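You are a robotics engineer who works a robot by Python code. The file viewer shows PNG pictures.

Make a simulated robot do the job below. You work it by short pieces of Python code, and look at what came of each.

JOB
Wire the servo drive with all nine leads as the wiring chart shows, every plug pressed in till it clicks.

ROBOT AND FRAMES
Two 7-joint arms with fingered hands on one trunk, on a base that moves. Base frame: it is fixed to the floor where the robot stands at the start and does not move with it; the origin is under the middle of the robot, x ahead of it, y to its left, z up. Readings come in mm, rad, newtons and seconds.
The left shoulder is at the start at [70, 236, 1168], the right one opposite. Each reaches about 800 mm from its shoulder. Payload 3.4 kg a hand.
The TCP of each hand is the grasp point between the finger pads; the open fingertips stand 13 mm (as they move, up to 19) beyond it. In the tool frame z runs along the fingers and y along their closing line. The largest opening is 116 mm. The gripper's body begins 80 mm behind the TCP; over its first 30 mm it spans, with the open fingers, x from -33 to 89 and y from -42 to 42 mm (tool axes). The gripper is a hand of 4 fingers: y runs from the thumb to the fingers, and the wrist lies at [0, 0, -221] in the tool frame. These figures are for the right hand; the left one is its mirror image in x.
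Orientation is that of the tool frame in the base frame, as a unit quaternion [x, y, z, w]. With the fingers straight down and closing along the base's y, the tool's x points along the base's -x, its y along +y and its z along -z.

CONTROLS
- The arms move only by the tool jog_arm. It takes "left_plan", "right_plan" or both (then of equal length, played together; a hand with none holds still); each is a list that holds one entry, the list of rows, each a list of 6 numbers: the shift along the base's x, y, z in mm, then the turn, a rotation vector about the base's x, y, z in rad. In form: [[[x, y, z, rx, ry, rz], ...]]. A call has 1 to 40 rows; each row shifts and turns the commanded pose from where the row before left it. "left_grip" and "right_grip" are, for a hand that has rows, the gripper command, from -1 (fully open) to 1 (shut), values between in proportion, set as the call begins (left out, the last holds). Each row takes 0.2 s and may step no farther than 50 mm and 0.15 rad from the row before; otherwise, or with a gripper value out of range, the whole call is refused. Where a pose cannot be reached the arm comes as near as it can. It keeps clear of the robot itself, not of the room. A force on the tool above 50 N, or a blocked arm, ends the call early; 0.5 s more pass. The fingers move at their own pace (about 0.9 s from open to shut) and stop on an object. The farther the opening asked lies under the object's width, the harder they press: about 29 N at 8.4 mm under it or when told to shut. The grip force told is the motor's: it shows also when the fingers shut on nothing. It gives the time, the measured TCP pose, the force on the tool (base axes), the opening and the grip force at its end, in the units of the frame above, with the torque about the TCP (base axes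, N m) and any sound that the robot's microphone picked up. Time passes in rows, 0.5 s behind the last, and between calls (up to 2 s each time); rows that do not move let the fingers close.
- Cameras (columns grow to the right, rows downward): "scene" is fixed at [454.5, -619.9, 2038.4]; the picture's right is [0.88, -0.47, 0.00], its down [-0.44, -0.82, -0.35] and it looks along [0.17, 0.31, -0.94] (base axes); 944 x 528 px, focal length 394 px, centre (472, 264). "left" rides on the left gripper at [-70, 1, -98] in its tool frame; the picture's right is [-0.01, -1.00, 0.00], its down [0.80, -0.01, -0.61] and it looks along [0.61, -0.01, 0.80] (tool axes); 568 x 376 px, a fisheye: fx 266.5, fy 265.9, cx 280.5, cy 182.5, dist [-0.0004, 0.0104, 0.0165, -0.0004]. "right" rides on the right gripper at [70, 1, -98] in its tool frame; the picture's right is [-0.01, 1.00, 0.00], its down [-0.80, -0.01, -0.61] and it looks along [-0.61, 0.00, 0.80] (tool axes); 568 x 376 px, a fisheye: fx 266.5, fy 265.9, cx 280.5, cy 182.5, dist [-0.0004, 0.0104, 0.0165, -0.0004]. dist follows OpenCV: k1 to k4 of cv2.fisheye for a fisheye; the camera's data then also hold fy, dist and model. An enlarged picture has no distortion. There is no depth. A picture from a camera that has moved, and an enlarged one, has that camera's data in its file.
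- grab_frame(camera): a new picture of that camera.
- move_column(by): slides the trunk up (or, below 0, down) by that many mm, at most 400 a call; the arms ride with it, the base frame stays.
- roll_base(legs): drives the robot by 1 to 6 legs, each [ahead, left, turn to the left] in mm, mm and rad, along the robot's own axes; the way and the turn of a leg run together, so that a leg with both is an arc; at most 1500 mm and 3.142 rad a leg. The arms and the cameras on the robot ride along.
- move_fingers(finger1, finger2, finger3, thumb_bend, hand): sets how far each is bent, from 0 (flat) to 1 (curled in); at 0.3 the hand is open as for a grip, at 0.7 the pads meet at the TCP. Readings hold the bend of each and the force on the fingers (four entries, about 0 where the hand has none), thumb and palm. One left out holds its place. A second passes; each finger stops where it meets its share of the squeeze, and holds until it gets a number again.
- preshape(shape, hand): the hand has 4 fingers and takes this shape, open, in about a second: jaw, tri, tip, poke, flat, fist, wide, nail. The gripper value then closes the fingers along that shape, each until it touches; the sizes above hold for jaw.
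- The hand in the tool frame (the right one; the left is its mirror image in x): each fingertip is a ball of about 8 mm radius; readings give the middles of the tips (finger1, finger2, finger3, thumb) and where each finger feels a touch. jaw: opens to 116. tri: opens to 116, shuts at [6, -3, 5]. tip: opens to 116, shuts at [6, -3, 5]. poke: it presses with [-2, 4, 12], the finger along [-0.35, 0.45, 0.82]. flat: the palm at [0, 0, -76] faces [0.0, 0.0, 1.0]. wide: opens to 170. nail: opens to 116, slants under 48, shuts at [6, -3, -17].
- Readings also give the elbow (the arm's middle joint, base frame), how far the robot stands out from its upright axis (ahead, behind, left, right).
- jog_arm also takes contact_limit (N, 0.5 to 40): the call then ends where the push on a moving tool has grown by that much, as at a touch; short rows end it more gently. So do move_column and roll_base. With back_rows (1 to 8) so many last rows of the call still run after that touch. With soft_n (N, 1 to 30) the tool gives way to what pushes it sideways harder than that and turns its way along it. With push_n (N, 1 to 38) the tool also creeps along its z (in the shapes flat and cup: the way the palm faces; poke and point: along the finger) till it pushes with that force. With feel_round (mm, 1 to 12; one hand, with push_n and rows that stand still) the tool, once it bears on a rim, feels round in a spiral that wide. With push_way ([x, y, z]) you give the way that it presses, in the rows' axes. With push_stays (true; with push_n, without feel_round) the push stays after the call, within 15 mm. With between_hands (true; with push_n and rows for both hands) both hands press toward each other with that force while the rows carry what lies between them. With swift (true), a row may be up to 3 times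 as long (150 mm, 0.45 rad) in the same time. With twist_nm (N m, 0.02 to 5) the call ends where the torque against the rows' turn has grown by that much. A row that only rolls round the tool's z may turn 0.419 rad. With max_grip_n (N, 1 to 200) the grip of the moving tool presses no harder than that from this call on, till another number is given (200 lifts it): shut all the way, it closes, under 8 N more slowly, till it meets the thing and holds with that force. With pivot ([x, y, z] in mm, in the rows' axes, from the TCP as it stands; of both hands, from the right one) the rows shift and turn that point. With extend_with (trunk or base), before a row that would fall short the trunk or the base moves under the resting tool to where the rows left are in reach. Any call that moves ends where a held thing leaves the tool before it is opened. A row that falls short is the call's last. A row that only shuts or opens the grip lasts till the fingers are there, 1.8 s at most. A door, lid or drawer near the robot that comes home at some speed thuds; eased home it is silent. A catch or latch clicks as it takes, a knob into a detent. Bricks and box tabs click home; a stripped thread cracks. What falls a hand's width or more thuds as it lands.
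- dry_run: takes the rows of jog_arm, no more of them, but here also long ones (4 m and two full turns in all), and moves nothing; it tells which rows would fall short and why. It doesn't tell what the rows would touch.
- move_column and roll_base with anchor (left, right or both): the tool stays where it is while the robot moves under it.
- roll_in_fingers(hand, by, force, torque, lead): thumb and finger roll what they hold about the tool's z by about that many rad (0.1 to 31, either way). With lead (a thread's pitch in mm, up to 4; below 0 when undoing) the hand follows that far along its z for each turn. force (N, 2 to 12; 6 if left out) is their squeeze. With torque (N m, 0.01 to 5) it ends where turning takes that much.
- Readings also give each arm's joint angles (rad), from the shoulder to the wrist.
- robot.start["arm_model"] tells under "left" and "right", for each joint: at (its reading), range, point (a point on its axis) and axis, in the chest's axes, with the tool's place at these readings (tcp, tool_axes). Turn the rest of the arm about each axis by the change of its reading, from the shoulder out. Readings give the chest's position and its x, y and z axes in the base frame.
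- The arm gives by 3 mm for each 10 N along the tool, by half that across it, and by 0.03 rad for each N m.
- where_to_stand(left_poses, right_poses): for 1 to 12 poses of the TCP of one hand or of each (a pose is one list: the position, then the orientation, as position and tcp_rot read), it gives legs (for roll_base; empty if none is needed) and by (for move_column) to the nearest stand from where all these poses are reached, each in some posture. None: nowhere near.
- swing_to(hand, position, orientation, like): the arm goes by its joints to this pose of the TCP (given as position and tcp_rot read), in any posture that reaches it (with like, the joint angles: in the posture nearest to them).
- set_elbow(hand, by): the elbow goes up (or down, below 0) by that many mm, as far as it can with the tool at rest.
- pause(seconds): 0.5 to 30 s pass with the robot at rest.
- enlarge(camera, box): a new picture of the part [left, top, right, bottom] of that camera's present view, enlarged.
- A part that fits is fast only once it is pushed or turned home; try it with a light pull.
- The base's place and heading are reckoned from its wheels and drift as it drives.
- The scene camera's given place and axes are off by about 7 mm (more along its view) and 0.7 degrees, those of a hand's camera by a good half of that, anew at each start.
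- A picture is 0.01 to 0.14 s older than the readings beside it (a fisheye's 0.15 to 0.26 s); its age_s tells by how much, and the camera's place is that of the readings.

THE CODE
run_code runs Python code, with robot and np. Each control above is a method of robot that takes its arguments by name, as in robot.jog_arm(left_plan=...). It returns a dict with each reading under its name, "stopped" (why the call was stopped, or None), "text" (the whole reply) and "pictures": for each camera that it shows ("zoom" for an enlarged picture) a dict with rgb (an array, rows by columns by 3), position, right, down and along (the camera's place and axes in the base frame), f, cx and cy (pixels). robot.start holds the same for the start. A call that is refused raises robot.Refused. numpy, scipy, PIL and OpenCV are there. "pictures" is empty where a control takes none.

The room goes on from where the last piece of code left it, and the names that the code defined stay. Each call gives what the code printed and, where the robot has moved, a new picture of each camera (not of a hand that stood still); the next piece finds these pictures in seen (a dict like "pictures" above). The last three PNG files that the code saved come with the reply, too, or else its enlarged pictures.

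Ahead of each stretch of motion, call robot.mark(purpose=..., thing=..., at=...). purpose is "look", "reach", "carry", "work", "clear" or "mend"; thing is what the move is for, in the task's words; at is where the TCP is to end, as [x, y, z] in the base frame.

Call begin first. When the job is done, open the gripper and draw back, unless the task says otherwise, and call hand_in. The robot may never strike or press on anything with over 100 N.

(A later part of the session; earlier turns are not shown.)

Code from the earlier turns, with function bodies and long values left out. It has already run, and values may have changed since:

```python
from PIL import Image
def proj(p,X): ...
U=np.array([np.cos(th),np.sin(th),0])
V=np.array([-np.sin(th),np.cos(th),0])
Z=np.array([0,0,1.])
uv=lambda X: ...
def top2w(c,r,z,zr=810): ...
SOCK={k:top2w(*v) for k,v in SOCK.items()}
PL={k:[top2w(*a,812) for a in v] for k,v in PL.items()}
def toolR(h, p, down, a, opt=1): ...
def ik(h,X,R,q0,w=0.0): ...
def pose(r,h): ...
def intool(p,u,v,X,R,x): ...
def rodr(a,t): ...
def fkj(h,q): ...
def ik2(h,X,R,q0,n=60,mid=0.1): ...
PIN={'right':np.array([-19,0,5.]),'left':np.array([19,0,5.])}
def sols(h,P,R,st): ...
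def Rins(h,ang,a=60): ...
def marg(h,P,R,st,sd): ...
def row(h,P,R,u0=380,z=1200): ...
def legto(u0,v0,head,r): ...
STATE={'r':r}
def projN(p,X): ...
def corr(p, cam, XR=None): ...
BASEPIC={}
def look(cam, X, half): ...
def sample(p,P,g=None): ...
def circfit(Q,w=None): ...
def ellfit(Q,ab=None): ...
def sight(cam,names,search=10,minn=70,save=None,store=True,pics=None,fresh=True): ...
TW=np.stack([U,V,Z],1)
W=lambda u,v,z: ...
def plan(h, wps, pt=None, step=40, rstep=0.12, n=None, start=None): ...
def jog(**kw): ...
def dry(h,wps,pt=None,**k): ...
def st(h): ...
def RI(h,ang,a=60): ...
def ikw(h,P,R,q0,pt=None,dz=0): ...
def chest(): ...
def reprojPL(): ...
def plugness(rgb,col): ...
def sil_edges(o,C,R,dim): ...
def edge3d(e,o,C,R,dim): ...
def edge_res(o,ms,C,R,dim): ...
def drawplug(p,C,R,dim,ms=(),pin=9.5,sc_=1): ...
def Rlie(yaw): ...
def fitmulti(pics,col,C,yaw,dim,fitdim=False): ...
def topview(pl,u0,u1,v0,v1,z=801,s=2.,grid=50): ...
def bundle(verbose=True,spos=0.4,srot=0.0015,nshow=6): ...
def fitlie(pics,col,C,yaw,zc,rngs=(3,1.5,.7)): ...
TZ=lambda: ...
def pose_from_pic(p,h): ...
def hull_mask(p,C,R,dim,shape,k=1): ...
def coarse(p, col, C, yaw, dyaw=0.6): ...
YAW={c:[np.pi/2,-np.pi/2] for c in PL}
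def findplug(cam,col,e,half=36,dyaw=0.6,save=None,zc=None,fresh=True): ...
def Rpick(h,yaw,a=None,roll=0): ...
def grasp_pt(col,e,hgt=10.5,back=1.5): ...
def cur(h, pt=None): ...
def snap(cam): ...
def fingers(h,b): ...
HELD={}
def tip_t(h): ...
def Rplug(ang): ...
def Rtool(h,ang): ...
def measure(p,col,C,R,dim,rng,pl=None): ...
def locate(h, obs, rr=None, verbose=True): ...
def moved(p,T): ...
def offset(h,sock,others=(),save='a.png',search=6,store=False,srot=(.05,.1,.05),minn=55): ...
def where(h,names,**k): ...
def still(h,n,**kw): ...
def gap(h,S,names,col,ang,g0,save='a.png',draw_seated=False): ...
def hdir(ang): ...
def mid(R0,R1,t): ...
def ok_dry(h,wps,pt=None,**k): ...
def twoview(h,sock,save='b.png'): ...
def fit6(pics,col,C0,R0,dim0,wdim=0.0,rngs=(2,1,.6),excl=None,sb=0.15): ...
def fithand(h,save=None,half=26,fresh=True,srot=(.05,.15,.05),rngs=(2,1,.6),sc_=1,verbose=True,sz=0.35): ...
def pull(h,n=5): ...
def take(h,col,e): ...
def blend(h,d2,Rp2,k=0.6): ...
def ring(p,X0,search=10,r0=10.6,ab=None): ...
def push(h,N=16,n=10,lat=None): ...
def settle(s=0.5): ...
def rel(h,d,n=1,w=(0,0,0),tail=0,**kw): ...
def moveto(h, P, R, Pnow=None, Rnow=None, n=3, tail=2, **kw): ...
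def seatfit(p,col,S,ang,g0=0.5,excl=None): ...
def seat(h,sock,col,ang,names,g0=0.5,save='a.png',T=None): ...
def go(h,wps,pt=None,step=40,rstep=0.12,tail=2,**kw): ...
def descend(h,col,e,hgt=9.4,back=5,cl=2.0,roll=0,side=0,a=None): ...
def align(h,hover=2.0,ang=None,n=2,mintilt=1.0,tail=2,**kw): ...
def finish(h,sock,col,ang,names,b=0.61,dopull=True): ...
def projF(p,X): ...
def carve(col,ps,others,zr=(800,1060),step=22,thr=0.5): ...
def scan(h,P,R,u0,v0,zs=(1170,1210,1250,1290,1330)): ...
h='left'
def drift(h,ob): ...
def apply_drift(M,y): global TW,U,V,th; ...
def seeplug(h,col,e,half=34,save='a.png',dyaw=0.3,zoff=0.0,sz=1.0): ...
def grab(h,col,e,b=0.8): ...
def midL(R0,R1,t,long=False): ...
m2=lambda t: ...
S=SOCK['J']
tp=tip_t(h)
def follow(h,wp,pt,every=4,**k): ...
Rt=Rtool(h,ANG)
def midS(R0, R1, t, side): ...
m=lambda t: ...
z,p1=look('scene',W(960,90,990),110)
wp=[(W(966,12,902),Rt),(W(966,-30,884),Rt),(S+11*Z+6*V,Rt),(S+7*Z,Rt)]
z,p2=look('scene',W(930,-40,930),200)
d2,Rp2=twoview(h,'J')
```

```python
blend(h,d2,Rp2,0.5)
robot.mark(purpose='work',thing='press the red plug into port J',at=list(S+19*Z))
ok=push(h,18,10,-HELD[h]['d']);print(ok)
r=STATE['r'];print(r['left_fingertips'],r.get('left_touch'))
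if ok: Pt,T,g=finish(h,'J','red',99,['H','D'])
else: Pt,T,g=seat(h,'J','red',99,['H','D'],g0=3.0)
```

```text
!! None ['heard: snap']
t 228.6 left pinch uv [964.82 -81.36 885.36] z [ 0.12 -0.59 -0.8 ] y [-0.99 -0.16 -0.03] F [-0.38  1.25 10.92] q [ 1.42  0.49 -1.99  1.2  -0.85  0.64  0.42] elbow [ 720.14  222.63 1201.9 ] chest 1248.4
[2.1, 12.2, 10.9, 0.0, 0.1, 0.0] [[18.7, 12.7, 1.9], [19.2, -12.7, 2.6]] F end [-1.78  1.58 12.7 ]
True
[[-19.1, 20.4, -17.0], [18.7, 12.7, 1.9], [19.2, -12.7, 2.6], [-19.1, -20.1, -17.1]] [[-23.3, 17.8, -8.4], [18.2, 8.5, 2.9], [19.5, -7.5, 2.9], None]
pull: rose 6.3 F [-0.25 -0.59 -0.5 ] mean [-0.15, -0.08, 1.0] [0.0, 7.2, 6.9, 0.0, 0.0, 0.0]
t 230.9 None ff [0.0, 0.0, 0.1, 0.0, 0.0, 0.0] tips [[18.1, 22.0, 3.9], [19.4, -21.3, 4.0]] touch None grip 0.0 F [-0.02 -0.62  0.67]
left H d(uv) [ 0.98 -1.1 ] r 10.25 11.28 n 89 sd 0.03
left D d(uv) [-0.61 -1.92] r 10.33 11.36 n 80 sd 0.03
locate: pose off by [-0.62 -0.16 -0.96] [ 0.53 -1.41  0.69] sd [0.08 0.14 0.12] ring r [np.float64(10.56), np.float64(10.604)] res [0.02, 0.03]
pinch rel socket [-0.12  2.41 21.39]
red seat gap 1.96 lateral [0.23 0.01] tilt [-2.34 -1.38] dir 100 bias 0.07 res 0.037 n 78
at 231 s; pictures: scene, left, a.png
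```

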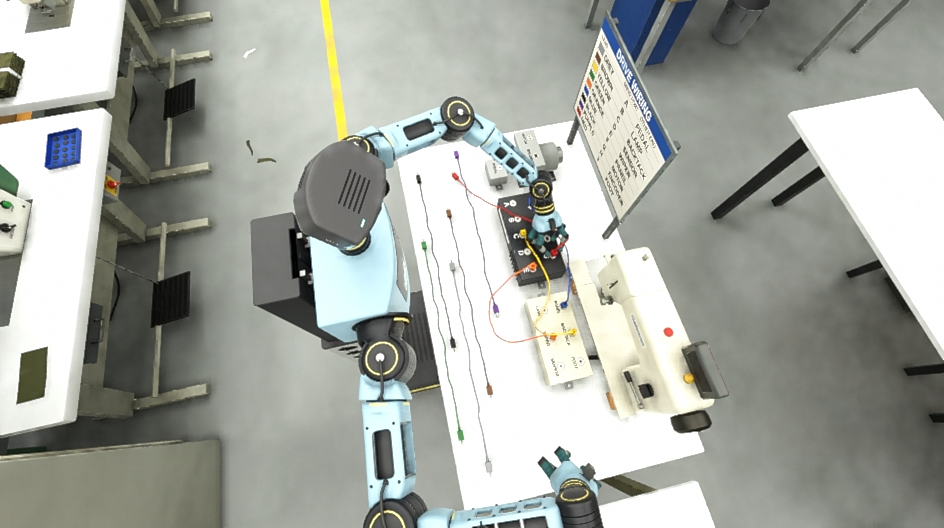

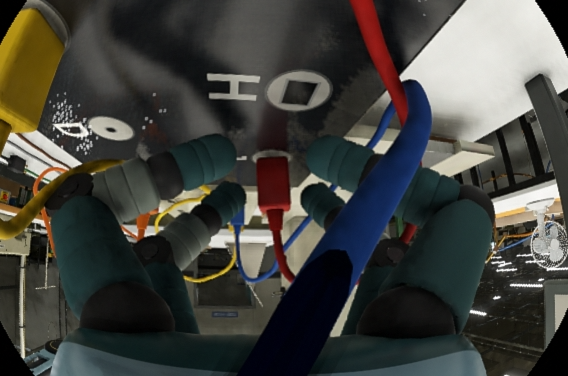

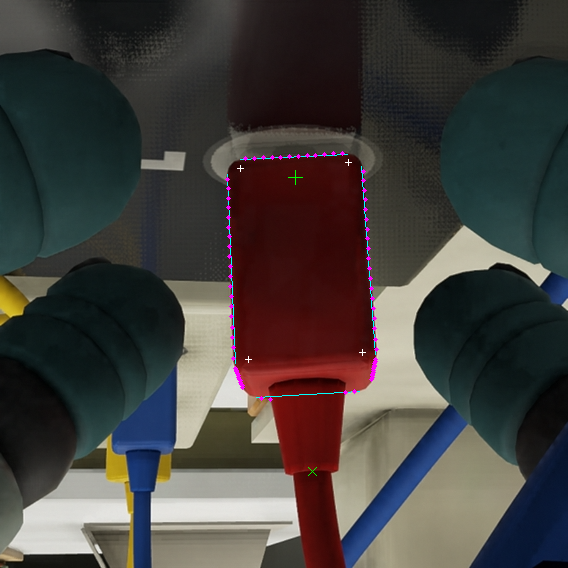

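```python
robot.mark(purpose='mend',thing='press the red plug home from behind',at=list(S+39*Z))
moveto(h,S+38.5*Z-1.0*U,TW@Rins(h,99,58),Pt)
Pt,T,g=seat(h,'J','red',99,['H','D','J'],g0=2.0)
```

```text
left H d(uv) [ 1.03 -3.08] r 10.47 11.52 n 89 sd 0.02
left D d(uv) [-2.23 -4.43] r 10.52 11.57 n 88 sd 0.03
left J d(uv) [ 1.08 -5.17] r 10.41 11.45 n 57 sd 0.02
locate: pose off by [-0.33  0.43 -3.09] [-0.54 -1.8   0.34] sd [0.08 0.12 0.13] ring r [np.float64(10.554), np.float64(10.578), np.float64(10.512)] res [0.03, 0.07, 0.19]
pinch rel socket [-0.1   0.55 36.86]
red seat gap 1.53 lateral [0.32 0.01] tilt [-2.56  0.31] dir 100 bias 0.11 res 0.023 n 78
at 232 s; pictures: scene, left, a.png
```

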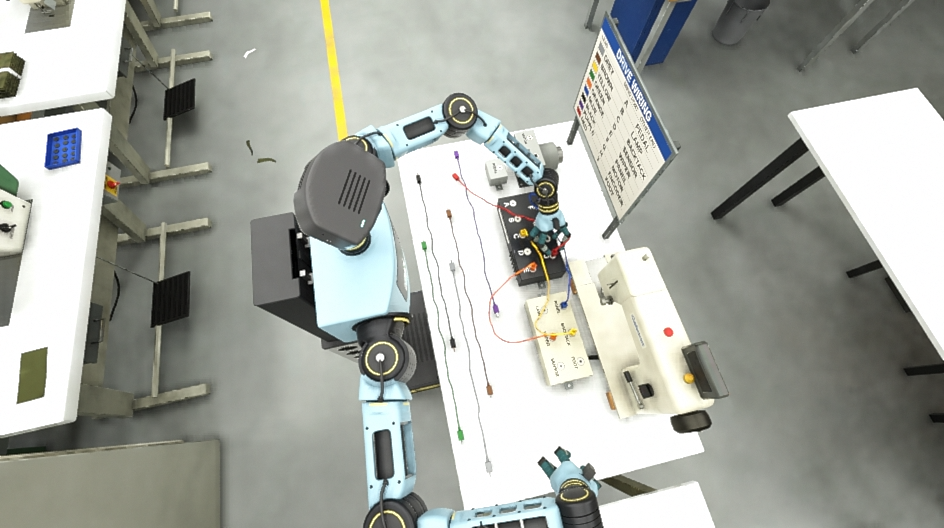

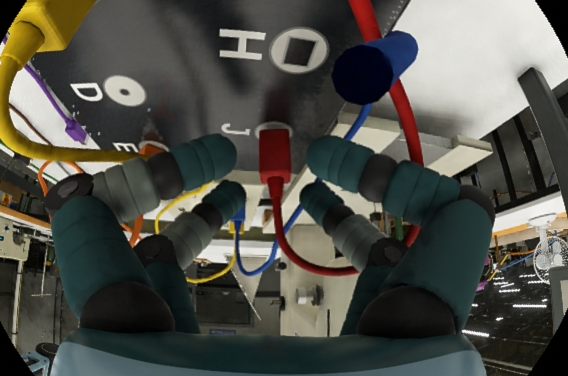

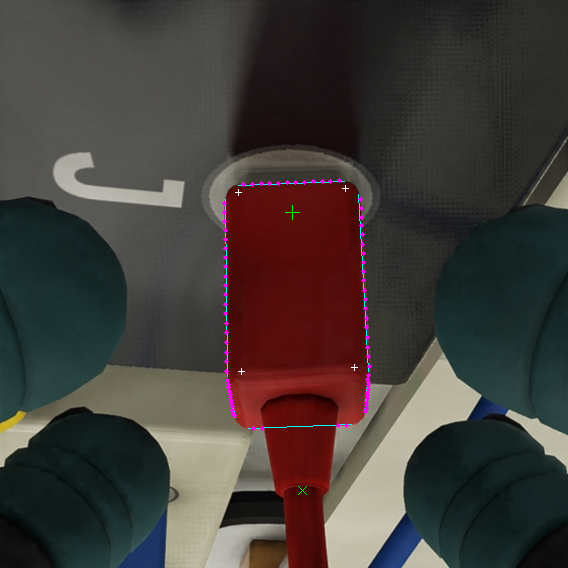

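```python
fingers(h,0.70)
robot.mark(purpose='work',thing='press the red plug into port J',at=list(S+33*Z))
ok=push(h,19,9);print(ok)
Pt,T,g=seat(h,'J','red',99,['H','D'],g0=0.5)
```

```text
t 233.4 None ff [0.0, 4.3, 3.9, 0.1, 0.0, 0.1] tips [[18.7, 9.0, 5.5], [18.8, -8.9, 5.2]] touch [None, [17.4, 2.6, 6.2], [18.3, -3.5, 4.6], None] grip 4.7 F [0.13 0.12 0.28]
t 235.7 left pinch uv [963.33 -84.18 902.16] z [ 0.09 -0.53 -0.84] y [-0.99 -0.16 -0.  ] F [-0.73 -1.07 13.27] q [ 1.51  0.46 -2.04  1.21 -0.89  0.69  0.53] elbow [ 721.42  212.3  1220.5 ] chest 1248.6
[0.0, 15.4, 8.2, 0.0, 0.0, 0.0] [[18.6, 8.6, 5.4], [18.7, -10.2, 4.9]] F end [-3.05 -0.22 18.9 ]
False
left H d(uv) [-0.09 -1.74] r 10.38 11.42 n 86 sd 0.02
left D d(uv) [-2.39 -2.61] r 10.42 11.46 n 89 sd 0.02
locate: pose off by [ 0.67 -0.17 -2.07] [ 0.14 -0.49  0.76] sd [0.08 0.13 0.14] ring r [np.float64(10.571), np.float64(10.61)] res [0.01, 0.01]
pinch rel socket [-0.77 -1.01 31.68]
red seat gap 0.30 lateral [0.18 0.01] tilt [-0.02  0.21] dir 102 bias 0.11 res 0.027 n 68
at 236 s; pictures: scene, left, a.png
```

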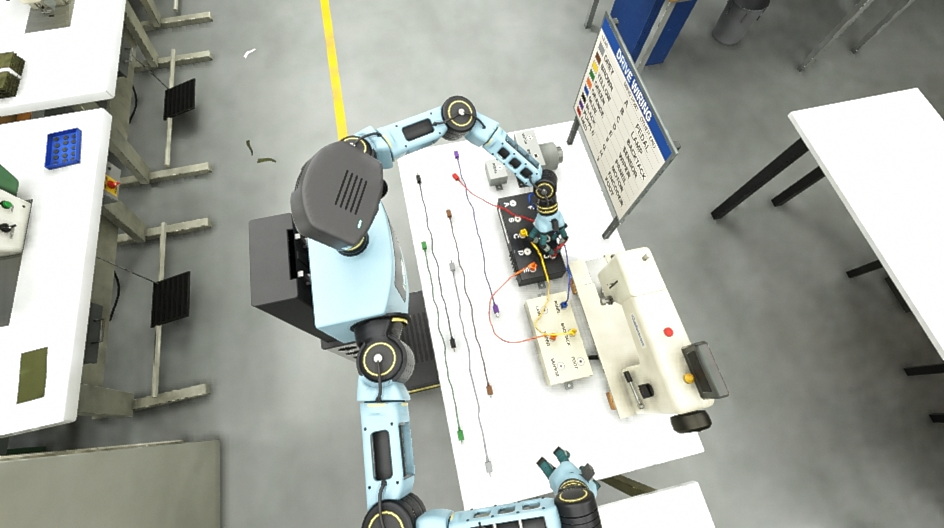

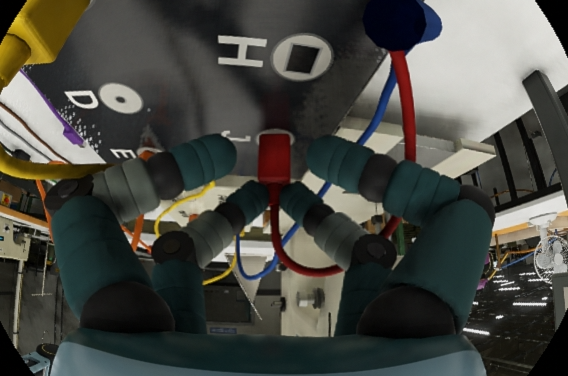

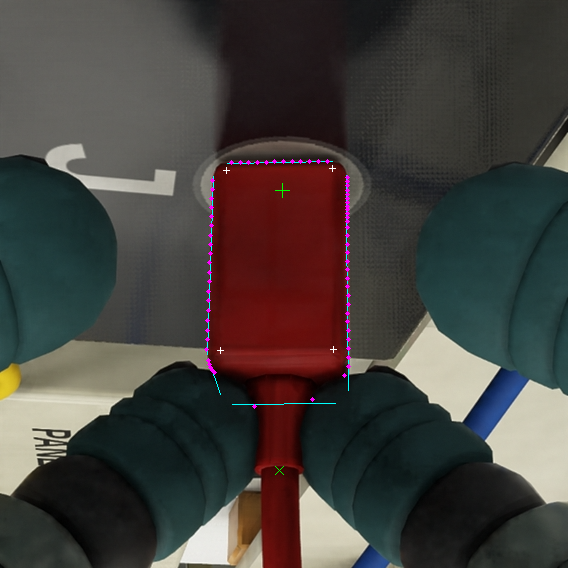

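```python
robot.mark(purpose='clear',thing='red plug',at=list(S+40*Z))
r=rel(h,7.5*Z,3);print(TW.T@np.array(r['left_wrist_force']))
Pt,T,g=finish(h,'J','red',101,['H','D'],dopull=False)
col,e='purple',1
p,im=findplug('scene',col,e,half=50,save='b.png')
z,p2=look('scene',W(880,-40,900),280);Image.fromarray(p2['rgb']).save('c.png')
```

```text
[-2.46  0.26  7.6 ]
t 237.6 None ff [0.1, 0.0, 0.0, 0.0, 0.0, 0.0] tips [[19.4, 21.1, 4.5], [19.4, -20.8, 4.8]] touch None grip 0.1 F [-0.77 -0.28  1.63]
left H d(uv) [ 0.35 -1.45] r 10.25 11.27 n 88 sd 0.02
left D d(uv) [-1.   -2.02] r 10.28 11.31 n 90 sd 0.02
locate: pose off by [-0.05  0.37 -1.2 ] [ 0.26 -0.71  0.4 ] sd [0.08 0.13 0.14] ring r [np.float64(10.573), np.float64(10.595)] res [0.01, 0.02]
pinch rel socket [-0.99  0.21 31.24]
red seat gap 0.16 lateral [0.24 0.  ] tilt [-0.21  0.94] dir 102 bias 0.13 res 0.031 n 77
purple R scene uv [ 755.24 -198.24  806.85] yaw -90.2 score 0.82 res 0.31 n 69
at 238 s; pictures: scene, a.png, b.png, c.png
```

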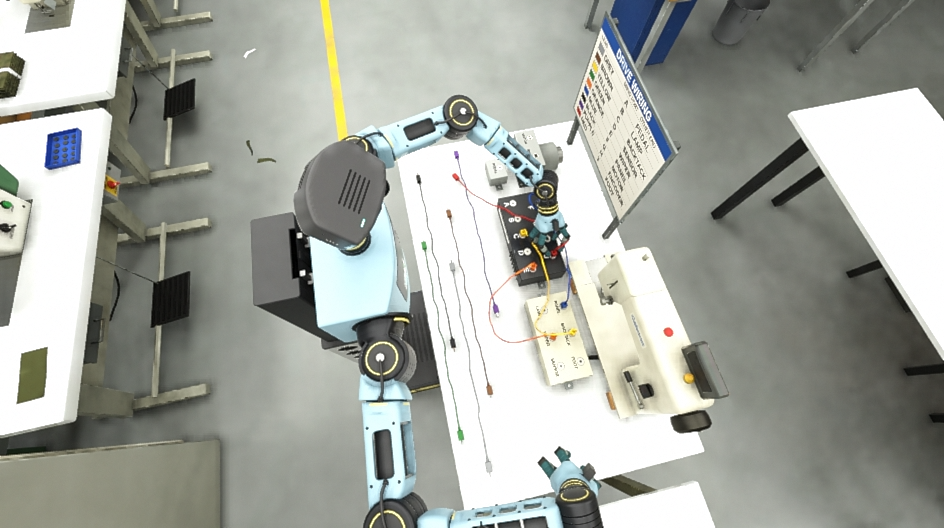

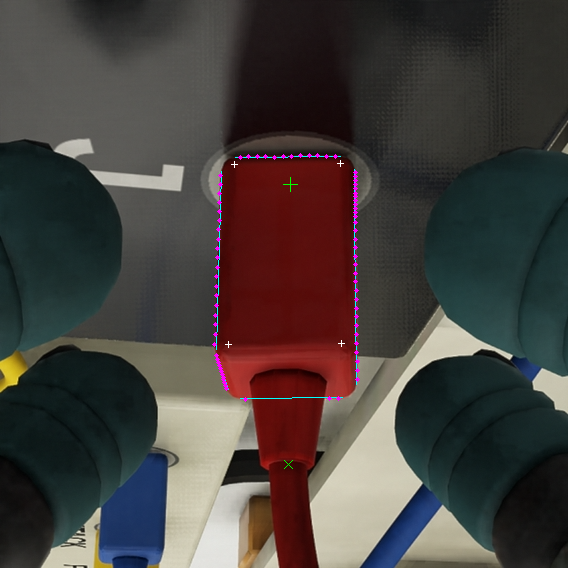

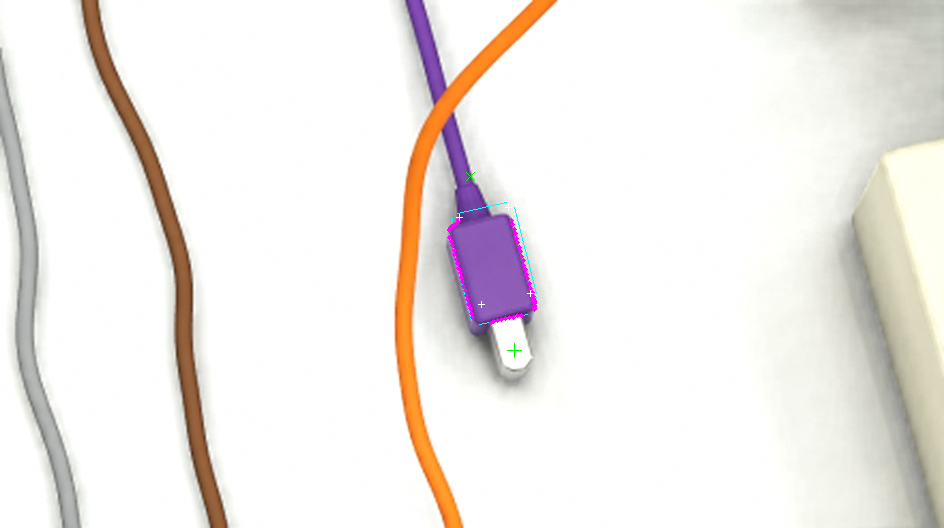

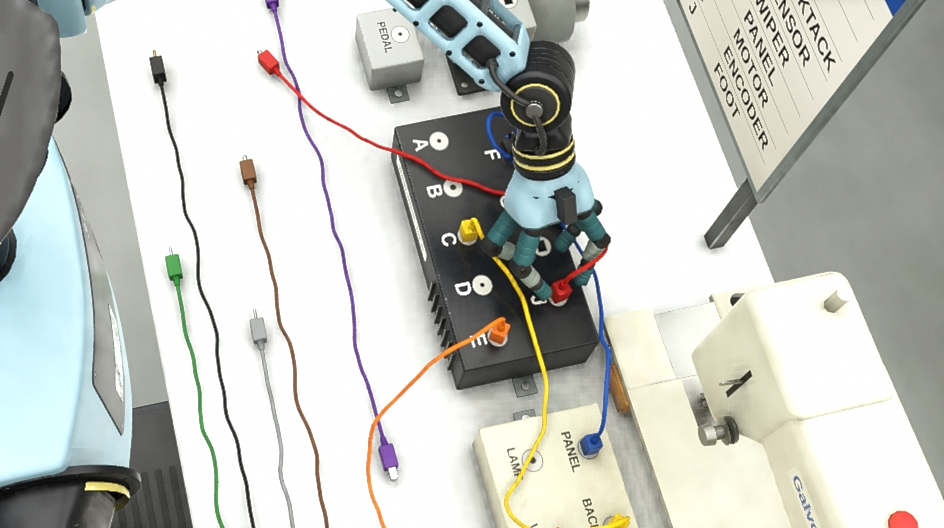

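```python
PL['red'][0]=W(735,300,806.85);YAW['red'][0]=np.radians(120)
p,im=findplug('scene','red',0,half=60,save='b.png')
def pk(hh,col,e):return uv(grasp_pt(col,e,9,5)),TW.T@Rpick(hh,YAW[col][e])
def ins(hh,s,ang):return uv(SOCK[s])+[0,0,25],Rins(hh,ang,56)
L=[('left','purple R',pk('left','purple',1)),('left','H90',ins('left','H',90)),('left','black R',pk('left','black',1)),('left','G90',ins('left','G',90)),
('left','purple L',pk('left','purple',0)),('left','ENC',ins('left','ENCODER',90)),('left','black L',pk('left','black',0)),('left','MOT',ins('left','MOTOR',90)),
('right','red L',pk('right','red',0)),('right','FOOT180',ins('right','FOOT',180)),('right','FOOT220',ins('right','FOOT',220)),('right','FOOT90',ins('right','FOOT',120))]
import time;t0=time.time()
for stand in[(405,10),(405,55),(405,95)]:
    print(stand)
    for hh,nm,(P_,R_) in L:print('  %-6s %-9s'%(hh,nm),scan(hh,P_,R_,*stand,zs=(1130,1190,1250,1310)))
print(time.time()-t0)
```

```text
red L scene uv [732.23 309.52 806.85] yaw 115.0 score 0.84 res 0.06 n 79
(405, 10)
  left   purple R  0.65 0.62 0.49 0.04
  left   H90       0.75 0.71 0.64 0.51
  left   black R     -    -    -    - 
  left   G90       0.79 0.86 0.80 0.69
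  left   purple L  0.05 0.11 0.19 0.29
  left   ENC       0.48 0.55 0.62   - 
  left   black L     -  0.05 0.11 0.13
  left   MOT         -    -    -    - 
  right  red L     0.15 0.07   -    - 
  right  FOOT180   0.67 0.74 0.85 1.01
  right  FOOT220   0.65 0.57 0.46 0.31
  right  FOOT90    0.40 0.49 0.60 0.71
(405, 55)
  left   purple R  0.49 0.46   -    - 
  left   H90       0.61 0.57 0.50   - 
  left   black R     -    -    -    - 
  left   G90       0.79 0.75 0.69 0.56
  left   purple L  0.10 0.12 0.17 0.25
  left   ENC       0.53 0.61 0.68 0.61
  left   black L   0.10 0.09 0.12 0.13
  left   MOT       0.43 0.51 0.56   - 
  right  red L     0.31 0.26   -    - 
  right  FOOT180   0.78 0.85 0.97 1.13
  right  FOOT220   0.50 0.41 0.29 0.11
  right  FOOT90    0.47 0.57 0.68 0.80
(405, 95)
  left   purple R  0.35 0.30 0.09   - 
  left   H90       0.47 0.43 0.33   - 
  left   black R     -    -    -    - 
  left   G90       0.67 0.64 0.56 0.42
  left   purple L  0.14 0.14 0.17 0.22
  left   ENC       0.58 0.65 0.72 0.70
  left   black L   0.18 0.14 0.15 0.13
  left   MOT       0.49 0.57 0.63   - 
  right  red L     0.44   -    -    - 
  right  FOOT180   0.91 0.98 1.10 1.21
  right  FOOT220   0.36 0.26 0.11   - 
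  right  FOOT90    0.54 0.65 0.76 0.88
4.248994588851929
at 238 s; pictures: b.png
```

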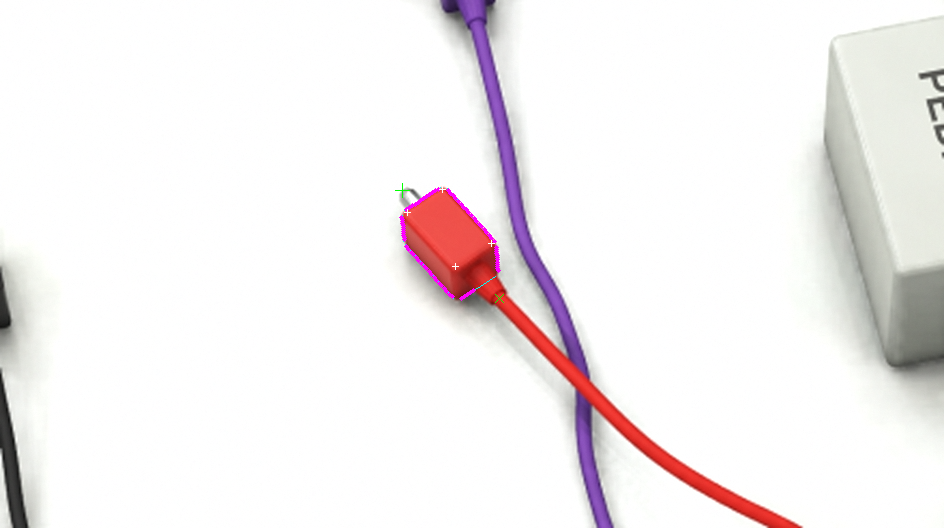

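```python
col,e='purple',1
PL[col][e]=PL[col][e]-3*V-1.5*U
G=grasp_pt(col,e,9,7);Rg=Rpick(h,YAW[col][e]);P,R=cur(h)
m=lambda t:midS(R,Rg,t,U)
wp=[(P+32*hdir(100)+48*Z,R),(W(945,-15,1015),m(0.08)),(W(860,-35,1040),m(0.45)),(W(775,-70,985),m(0.85)),(W(754,-110,880),Rg),(G+32*Z+35*V,Rg),(G+26*Z,Rg)]
if ok_dry(h,wp+[(G,Rg)],rstep=0.135):
    follow(h,wp,PIN[h],rstep=0.135)
    robot.mark(purpose='reach',thing='purple lead, right plug',at=list(G))
    r=go(h,wp,rstep=0.135);st(h)
    q,p=seeplug(h,col,e,half=40)
    snap('scene');z,p2=look('scene',W(880,-10,900),260);Image.fromarray(p2['rgb']).save('c.png')
```

```text
31 rows: every row is in reach
0 [960. -56. 908.] [ 1.19  0.53 -1.45  1.24 -1.44  0.99  0.71] True [ 698.  233. 1158.]
4 [ 941.    3. 1013.] [ 1.27  0.85 -1.33  1.62 -1.44  1.08  0.49] True [ 659.  306. 1196.]
8 [ 911.   -7. 1032.] [ 1.18  0.99 -1.25  1.87 -1.53  0.95  0.1 ] True [ 628.  332. 1191.]
12 [ 877.  -23. 1043.] [ 1.04  1.09 -1.16  2.05 -1.56  0.8  -0.38] True [ 600.  349. 1183.]
16 [ 840.  -41. 1041.] [ 0.88  1.15 -1.09  2.15 -1.49  0.68 -0.99] True [ 577.  358. 1174.]
20 [ 801.  -61. 1019.] [ 0.66  1.14 -0.99  2.18 -1.39  0.65 -1.68] True [ 562.  356. 1150.]
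24 [763. -91. 953.] [ 0.34  0.92 -0.83  2.08 -1.48  0.78 -2.37] True [ 544.  324. 1084.]
28 [ 753. -183.  853.] [ 0.49  0.61 -1.2   1.72 -1.56  0.61 -2.67] True [ 587.  252. 1042.]
29 [ 753. -199.  852.] [ 0.54  0.57 -1.27  1.7  -1.56  0.56 -2.64] True [ 599.  243. 1043.]
t 244.2 left pinch uv [ 752.06 -193.68  832.25] z [-0.   -0.87 -0.5 ] y [ 1.   -0.01  0.01] F [ 0.38 -0.22 -0.53] q [ 0.91  0.6  -1.72  1.71 -1.17  0.28 -2.77] elbow [ 655.62  248.22 1096.5 ] chest 1248.6
purple R left uv [ 752.74 -202.33  806.85] yaw -88.6 score 0.60 res 0.04 n 62
  fit [ 752.75 -202.54  806.4 ] yaw -88.7 bias -0.04 res 0.095 n 62 pinch in plug frame [-7.17  0.11 25.15]
at 244 s; pictures: scene, left, a.png, c.png
```

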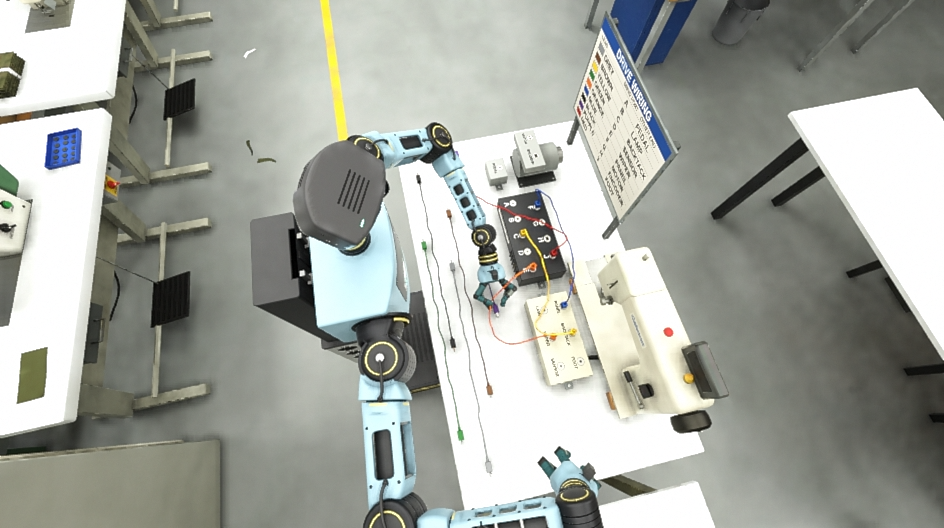

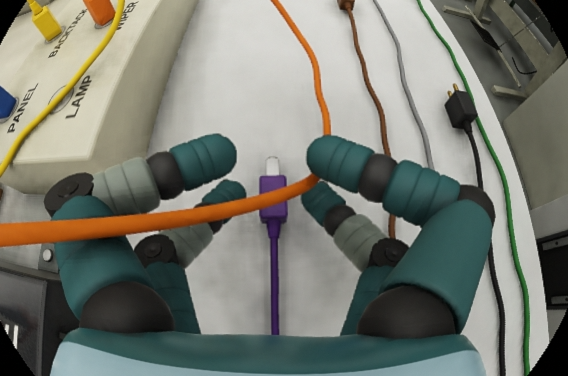

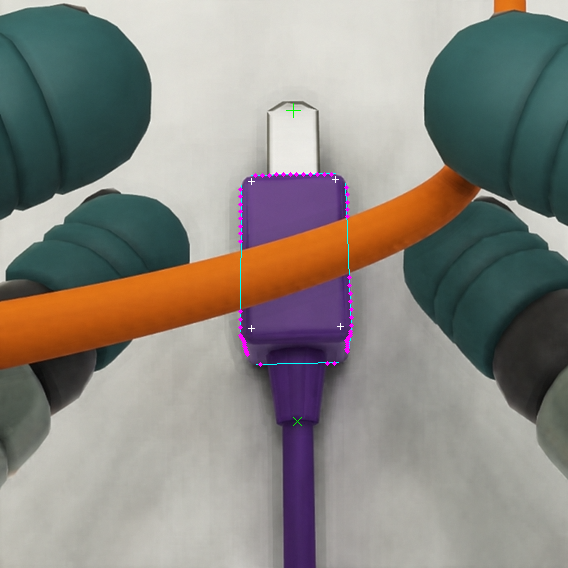

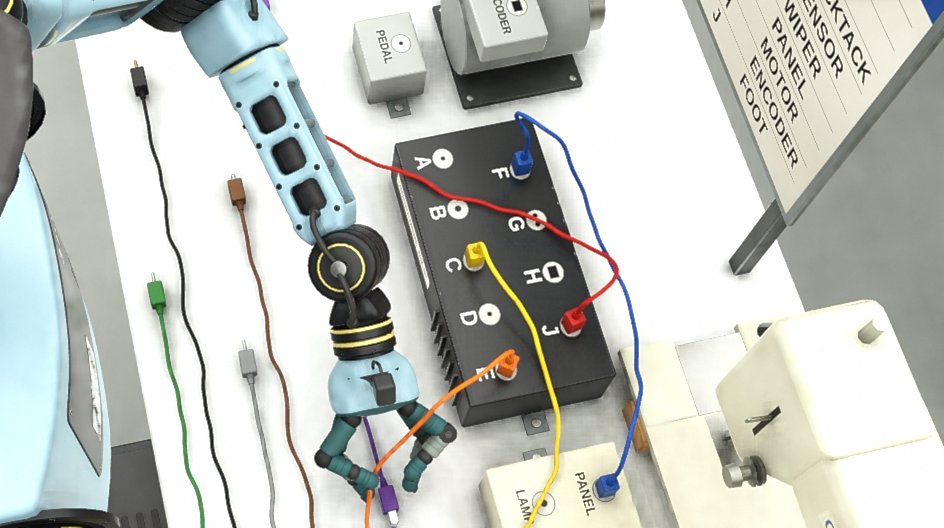

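```python
descend(h,col,e,hgt=9.2,back=7.0)
q,p=seeplug(h,col,e,half=34)
```

```text
t 245.6 left pinch uv [ 751.27 -192.53  808.44] z [ 0.02 -0.87 -0.5 ] y [1.   0.03 0.  ] F [ 0.37 -0.21  0.6 ] q [ 0.82  0.58 -1.68  1.64 -1.16  0.27 -2.84] elbow [ 640.87  242.29 1076.4 ] chest 1248.6
[0.0, 0.1, 0.0, 0.0, 0.2, 0.1] None
purple R left uv [ 751.09 -198.69  806.85] yaw -88.5 score 0.83 res 0.05 n 56
  fit [ 751.12 -198.97  806.4 ] yaw -88.8 bias -0.05 res 0.020 n 57 pinch in plug frame [-4.91  0.72  2.65]
at 246 s; pictures: scene, left, a.png
```

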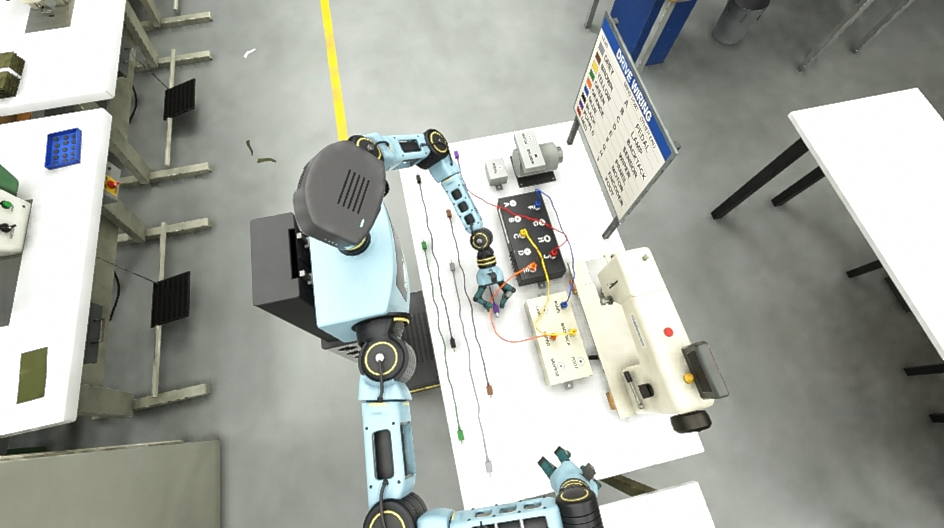

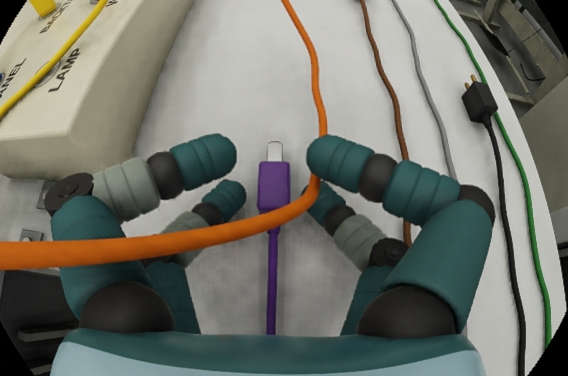

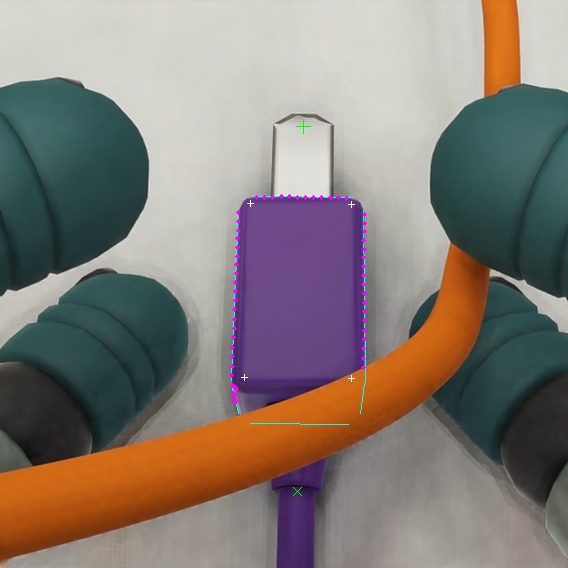

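```python
grab(h,col,e)
S=SOCK['H'];ANG=90;Rt=Rtool(h,ANG);tp=tip_t(h);P,R=cur(h,tp);print(uv(P),uv(S))
m=lambda t:midS(R,Rt,t,U)
wp=[(P+10*Z-14*U+5*V,R),(W(726,-185,835),R),(W(720,-145,885),R),(W(730,-120,980),m(0.12)),(W(810,-80,1015),m(0.45)),(W(915,-40,1000),m(0.8)),(S+75*Z,m(0.97)),(S+35*Z,Rt),(S+7*Z,Rt)]
ok_dry(h,wp,tp,step=35,rstep=0.135)
```

```text
t 246.5 None ff [0.0, 8.9, 8.9, 0.0, 0.0, 0.0] tips [[18.8, 12.7, 3.2], [19.7, -14.1, 2.7]] touch [None, [18.0, 7.8, 2.8], [18.7, -8.8, 3.4], None] grip 9.3 F [ 0.06  0.16 -0.25]
purple R left uv [ 751.26 -203.14  806.85] yaw -91.1 score 0.78 res 0.20 n 53
  fit [ 751.21 -202.53  808.62] yaw -91.1 bias 0.01 res 0.125 n 52 pinch in plug frame [-8.41  0.34  0.32]
in hand purple shift [ 0.18  0.01 -0.09] turn deg [8.69 0.04 1.8 ] bias -0.28 res 0.019 n 34 | pinch in plug [-10.52  -0.43   1.11] a 59.9
[ 752.05 -229.74  808.67] [966.   -23.52 868.85]
31 rows: every row is in reach
at 247 s; pictures: scene, b.png
```

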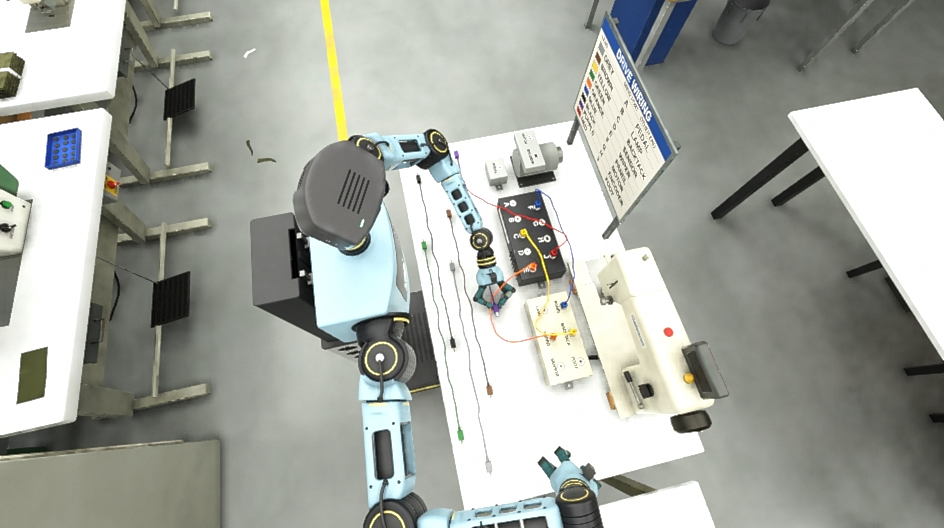

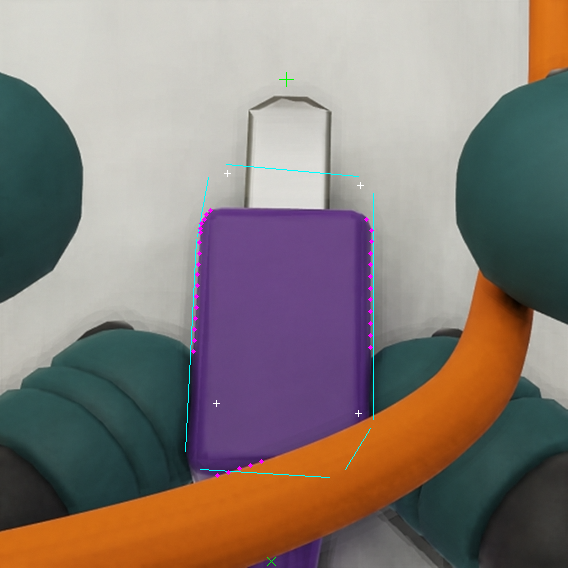

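```python
Pn,Rn=cur(h);YAW[col][e]=np.radians(-88.8);PL[col][e]=Pn-Rlie(YAW[col][e])@np.array([-4.9,0.3,1.6])
take(h,col,e)
Rt=Rtool(h,ANG);tp=tip_t(h);P,R=cur(h,tp);print(uv(P))
robot.mark(purpose='carry',thing='purple plug to port H',at=list(S+35*Z))
r=go(h,[(P+10*Z-14*U+5*V,R),(W(726,-185,835),R),(W(720,-145,885),R)],tp,step=28,tail=1);st(h)
im=fithand(h,save='b.png',srot=(.1,.04,.05),sz=0.6,rngs=(2.5,1.5,1,.6));HELD[h]['pip']=HELD[h]['R'].T@(HELD[h]['pin']-HELD[h]['C'])
```

```text
[ 752.08 -226.07  807.34]
t 248.5 left pinch uv [ 718.8  -113.75  886.13] z [ 0.02 -0.87 -0.5 ] y [1.   0.03 0.  ] F [-0.25 -0.59  0.2 ] q [ 0.91  0.99 -1.68  2.08 -1.27  0.32 -2.68] elbow [ 602.2   330.69 1140.5 ] chest 1248.4
in hand purple shift [ 0.   -0.34  0.08] turn deg [-0.24 -0.68 -0.66] bias 0.16 res 0.011 n 38 | pinch in plug [-6.87 -0.06  2.22] a 59.3
at 249 s; pictures: scene, left, b.png
```

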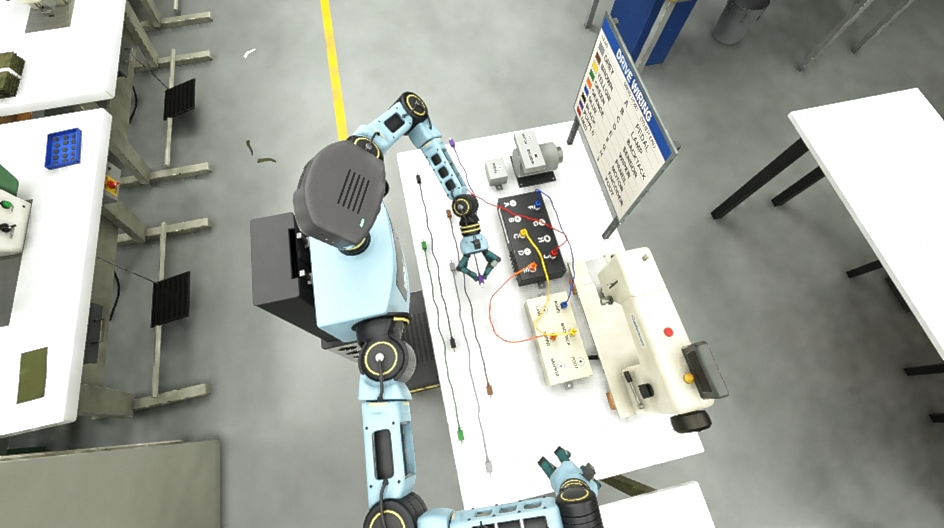

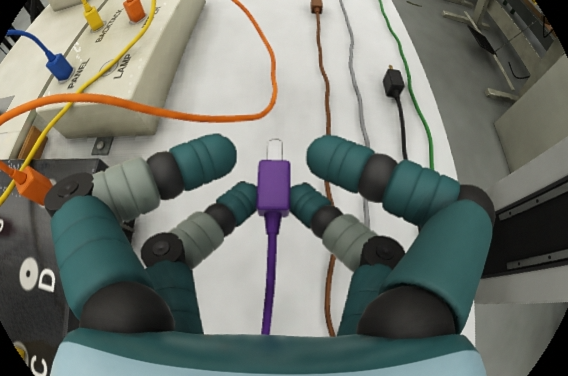

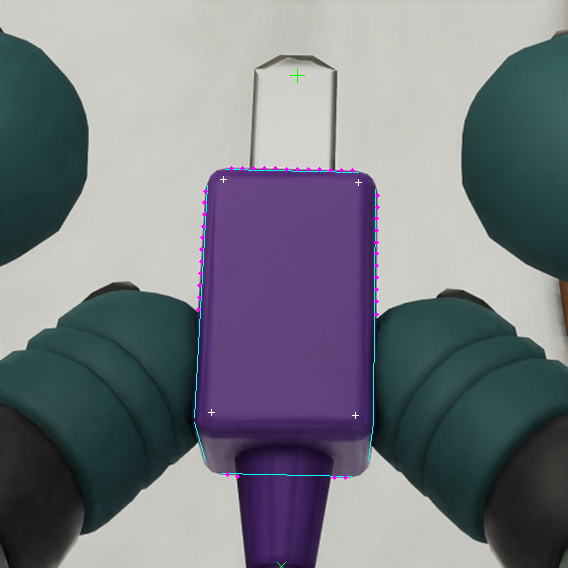

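```python
snap('scene');z,p2=look('scene',W(745,430,805),110);Image.fromarray(p2['rgb']).save('c.png')
PL['purple'][0]=W(750,455,806.85)
p,im=findplug('scene','purple',0,half=60,save='b.png')
```

```text
purple L scene uv [749.32 456.98 806.85] yaw 98.1 score 0.87 res 0.06 n 79
at 249 s; pictures: c.png, b.png
```

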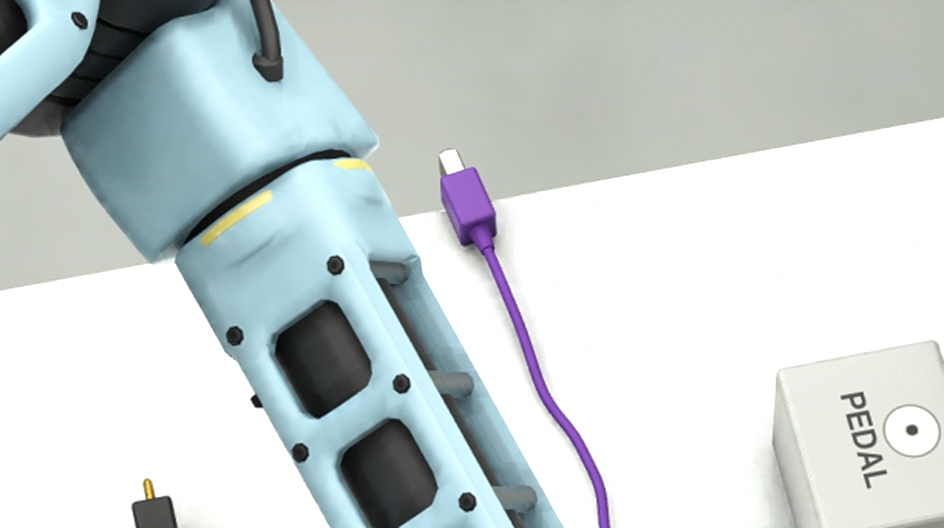

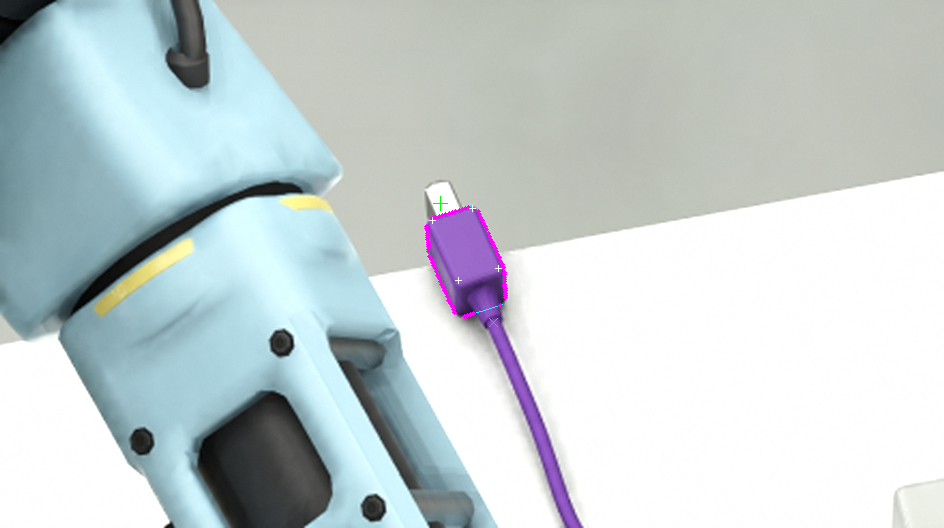

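```python
Rt=Rtool(h,ANG);tp=tip_t(h);P,R=cur(h,tp);R00=R.copy()
m=lambda t:midS(R00,Rt,t,U)
wpA=[(W(724,-148,975),m(0.08)),(W(775,-170,1020),m(0.33)),(W(830,-165,1020),m(0.5))]
wpB=[(W(915,-85,1005),m(0.8)),(S+80*Z-8*V,m(0.97)),(S+35*Z,Rt),(S+7*Z,Rt)]
if ok_dry(h,wpA+wpB,tp,step=35,rstep=0.135):
    r=go(h,wpA,tp,step=35,rstep=0.135,tail=0);st(h)
    snap('scene');z,p2=look('scene',W(830,180,860),280);Image.fromarray(p2['rgb']).save('c.png')
```

```text
27 rows: every row is in reach
t 252.1 left pinch uv [ 808.96 -148.16 1035.87] z [ 0.25 -0.68 -0.69] y [-0.01  0.71 -0.7 ] F [0.24 0.27 0.2 ] q [ 1.21  0.81 -1.38  2.16 -1.93  0.84 -0.1 ] elbow [ 661.02  295.65 1182.9 ] chest 1249.2
at 252 s; pictures: scene, left, c.png
```

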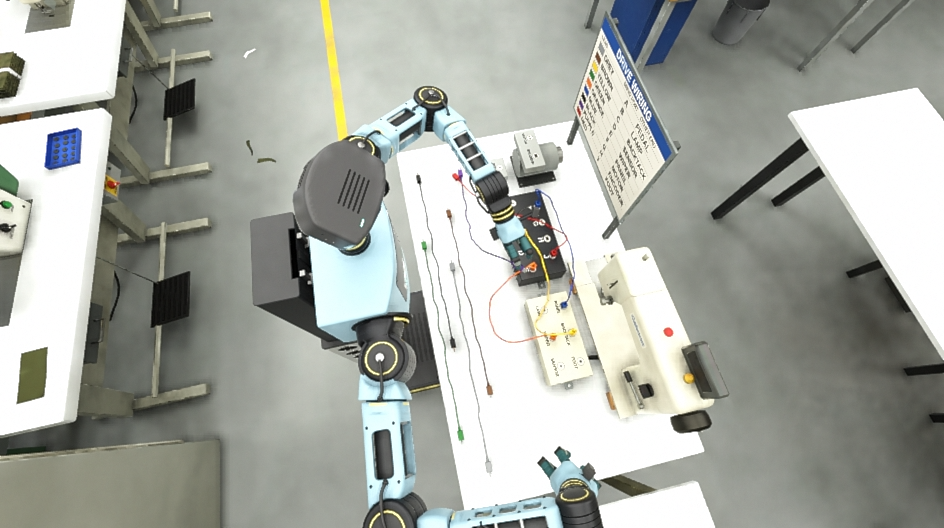

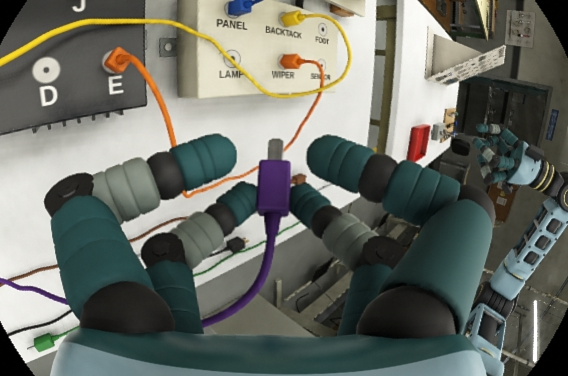

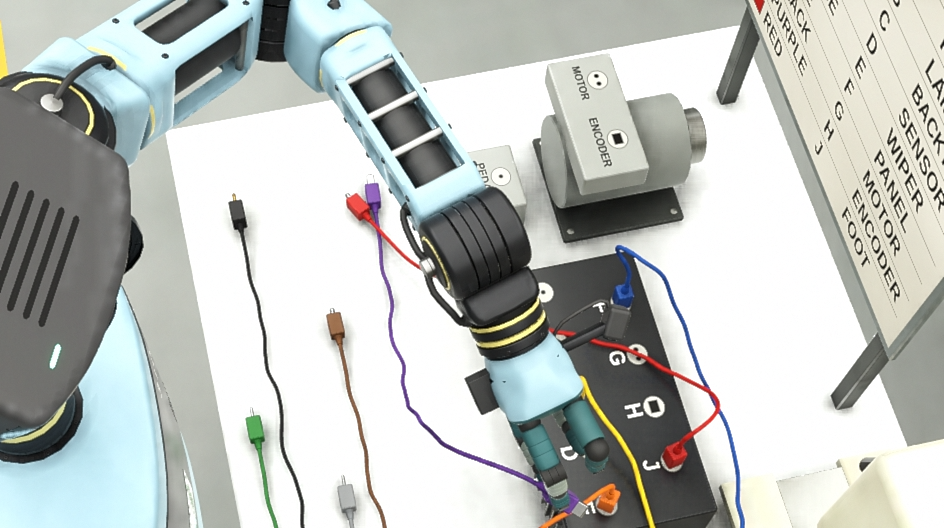

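```python
r=go(h,wpB,tp,step=35,rstep=0.135);st(h)
d=offset(h,'H',['G','D','B'],minn=45)
snap('scene');z,p2=look('scene',W(850,130,860),280);Image.fromarray(p2['rgb']).save('c.png')
```

```text
t 256.0 left pinch uv [965.39 -22.25 910.23] z [-0.02 -0.51 -0.86] y [-1.    0.01  0.02] F [ 0.27 -0.16 -0.44] q [ 1.16  0.54 -1.34  1.07 -1.38  1.19  0.38] elbow [ 696.14  237.8  1154.5 ] chest 1248.7
left H d(uv) [0.09 5.71] r 9.63 10.59 n 90 sd 0.02
left G d(uv) [-0.08  3.32] r 9.68 10.65 n 70 sd 0.02
left B d(uv) [2.69 2.15] r 9.70 10.67 n 62 sd 0.03
locate: pose off by [ 0.21 -0.73  3.45] [-0.34 -0.53 -1.37] sd [0.09 0.12 0.12] ring r [np.float64(10.516), np.float64(10.569), np.float64(10.581)] res [0.06, 0.03, 0.2]
in hand purple shift [0.1  0.11 0.03] turn deg [-0.04 -1.74 -1.15] bias 0.11 res 0.036 n 39 | pinch in plug [-6.98 -0.17  2.19] a 57.5
OFFSET tip-H uv [ 2.42  0.8  11.82] tilt deg [0.8  1.89] plug z dir 89.9
at 256 s; pictures: scene, left, a.png, c.png
```

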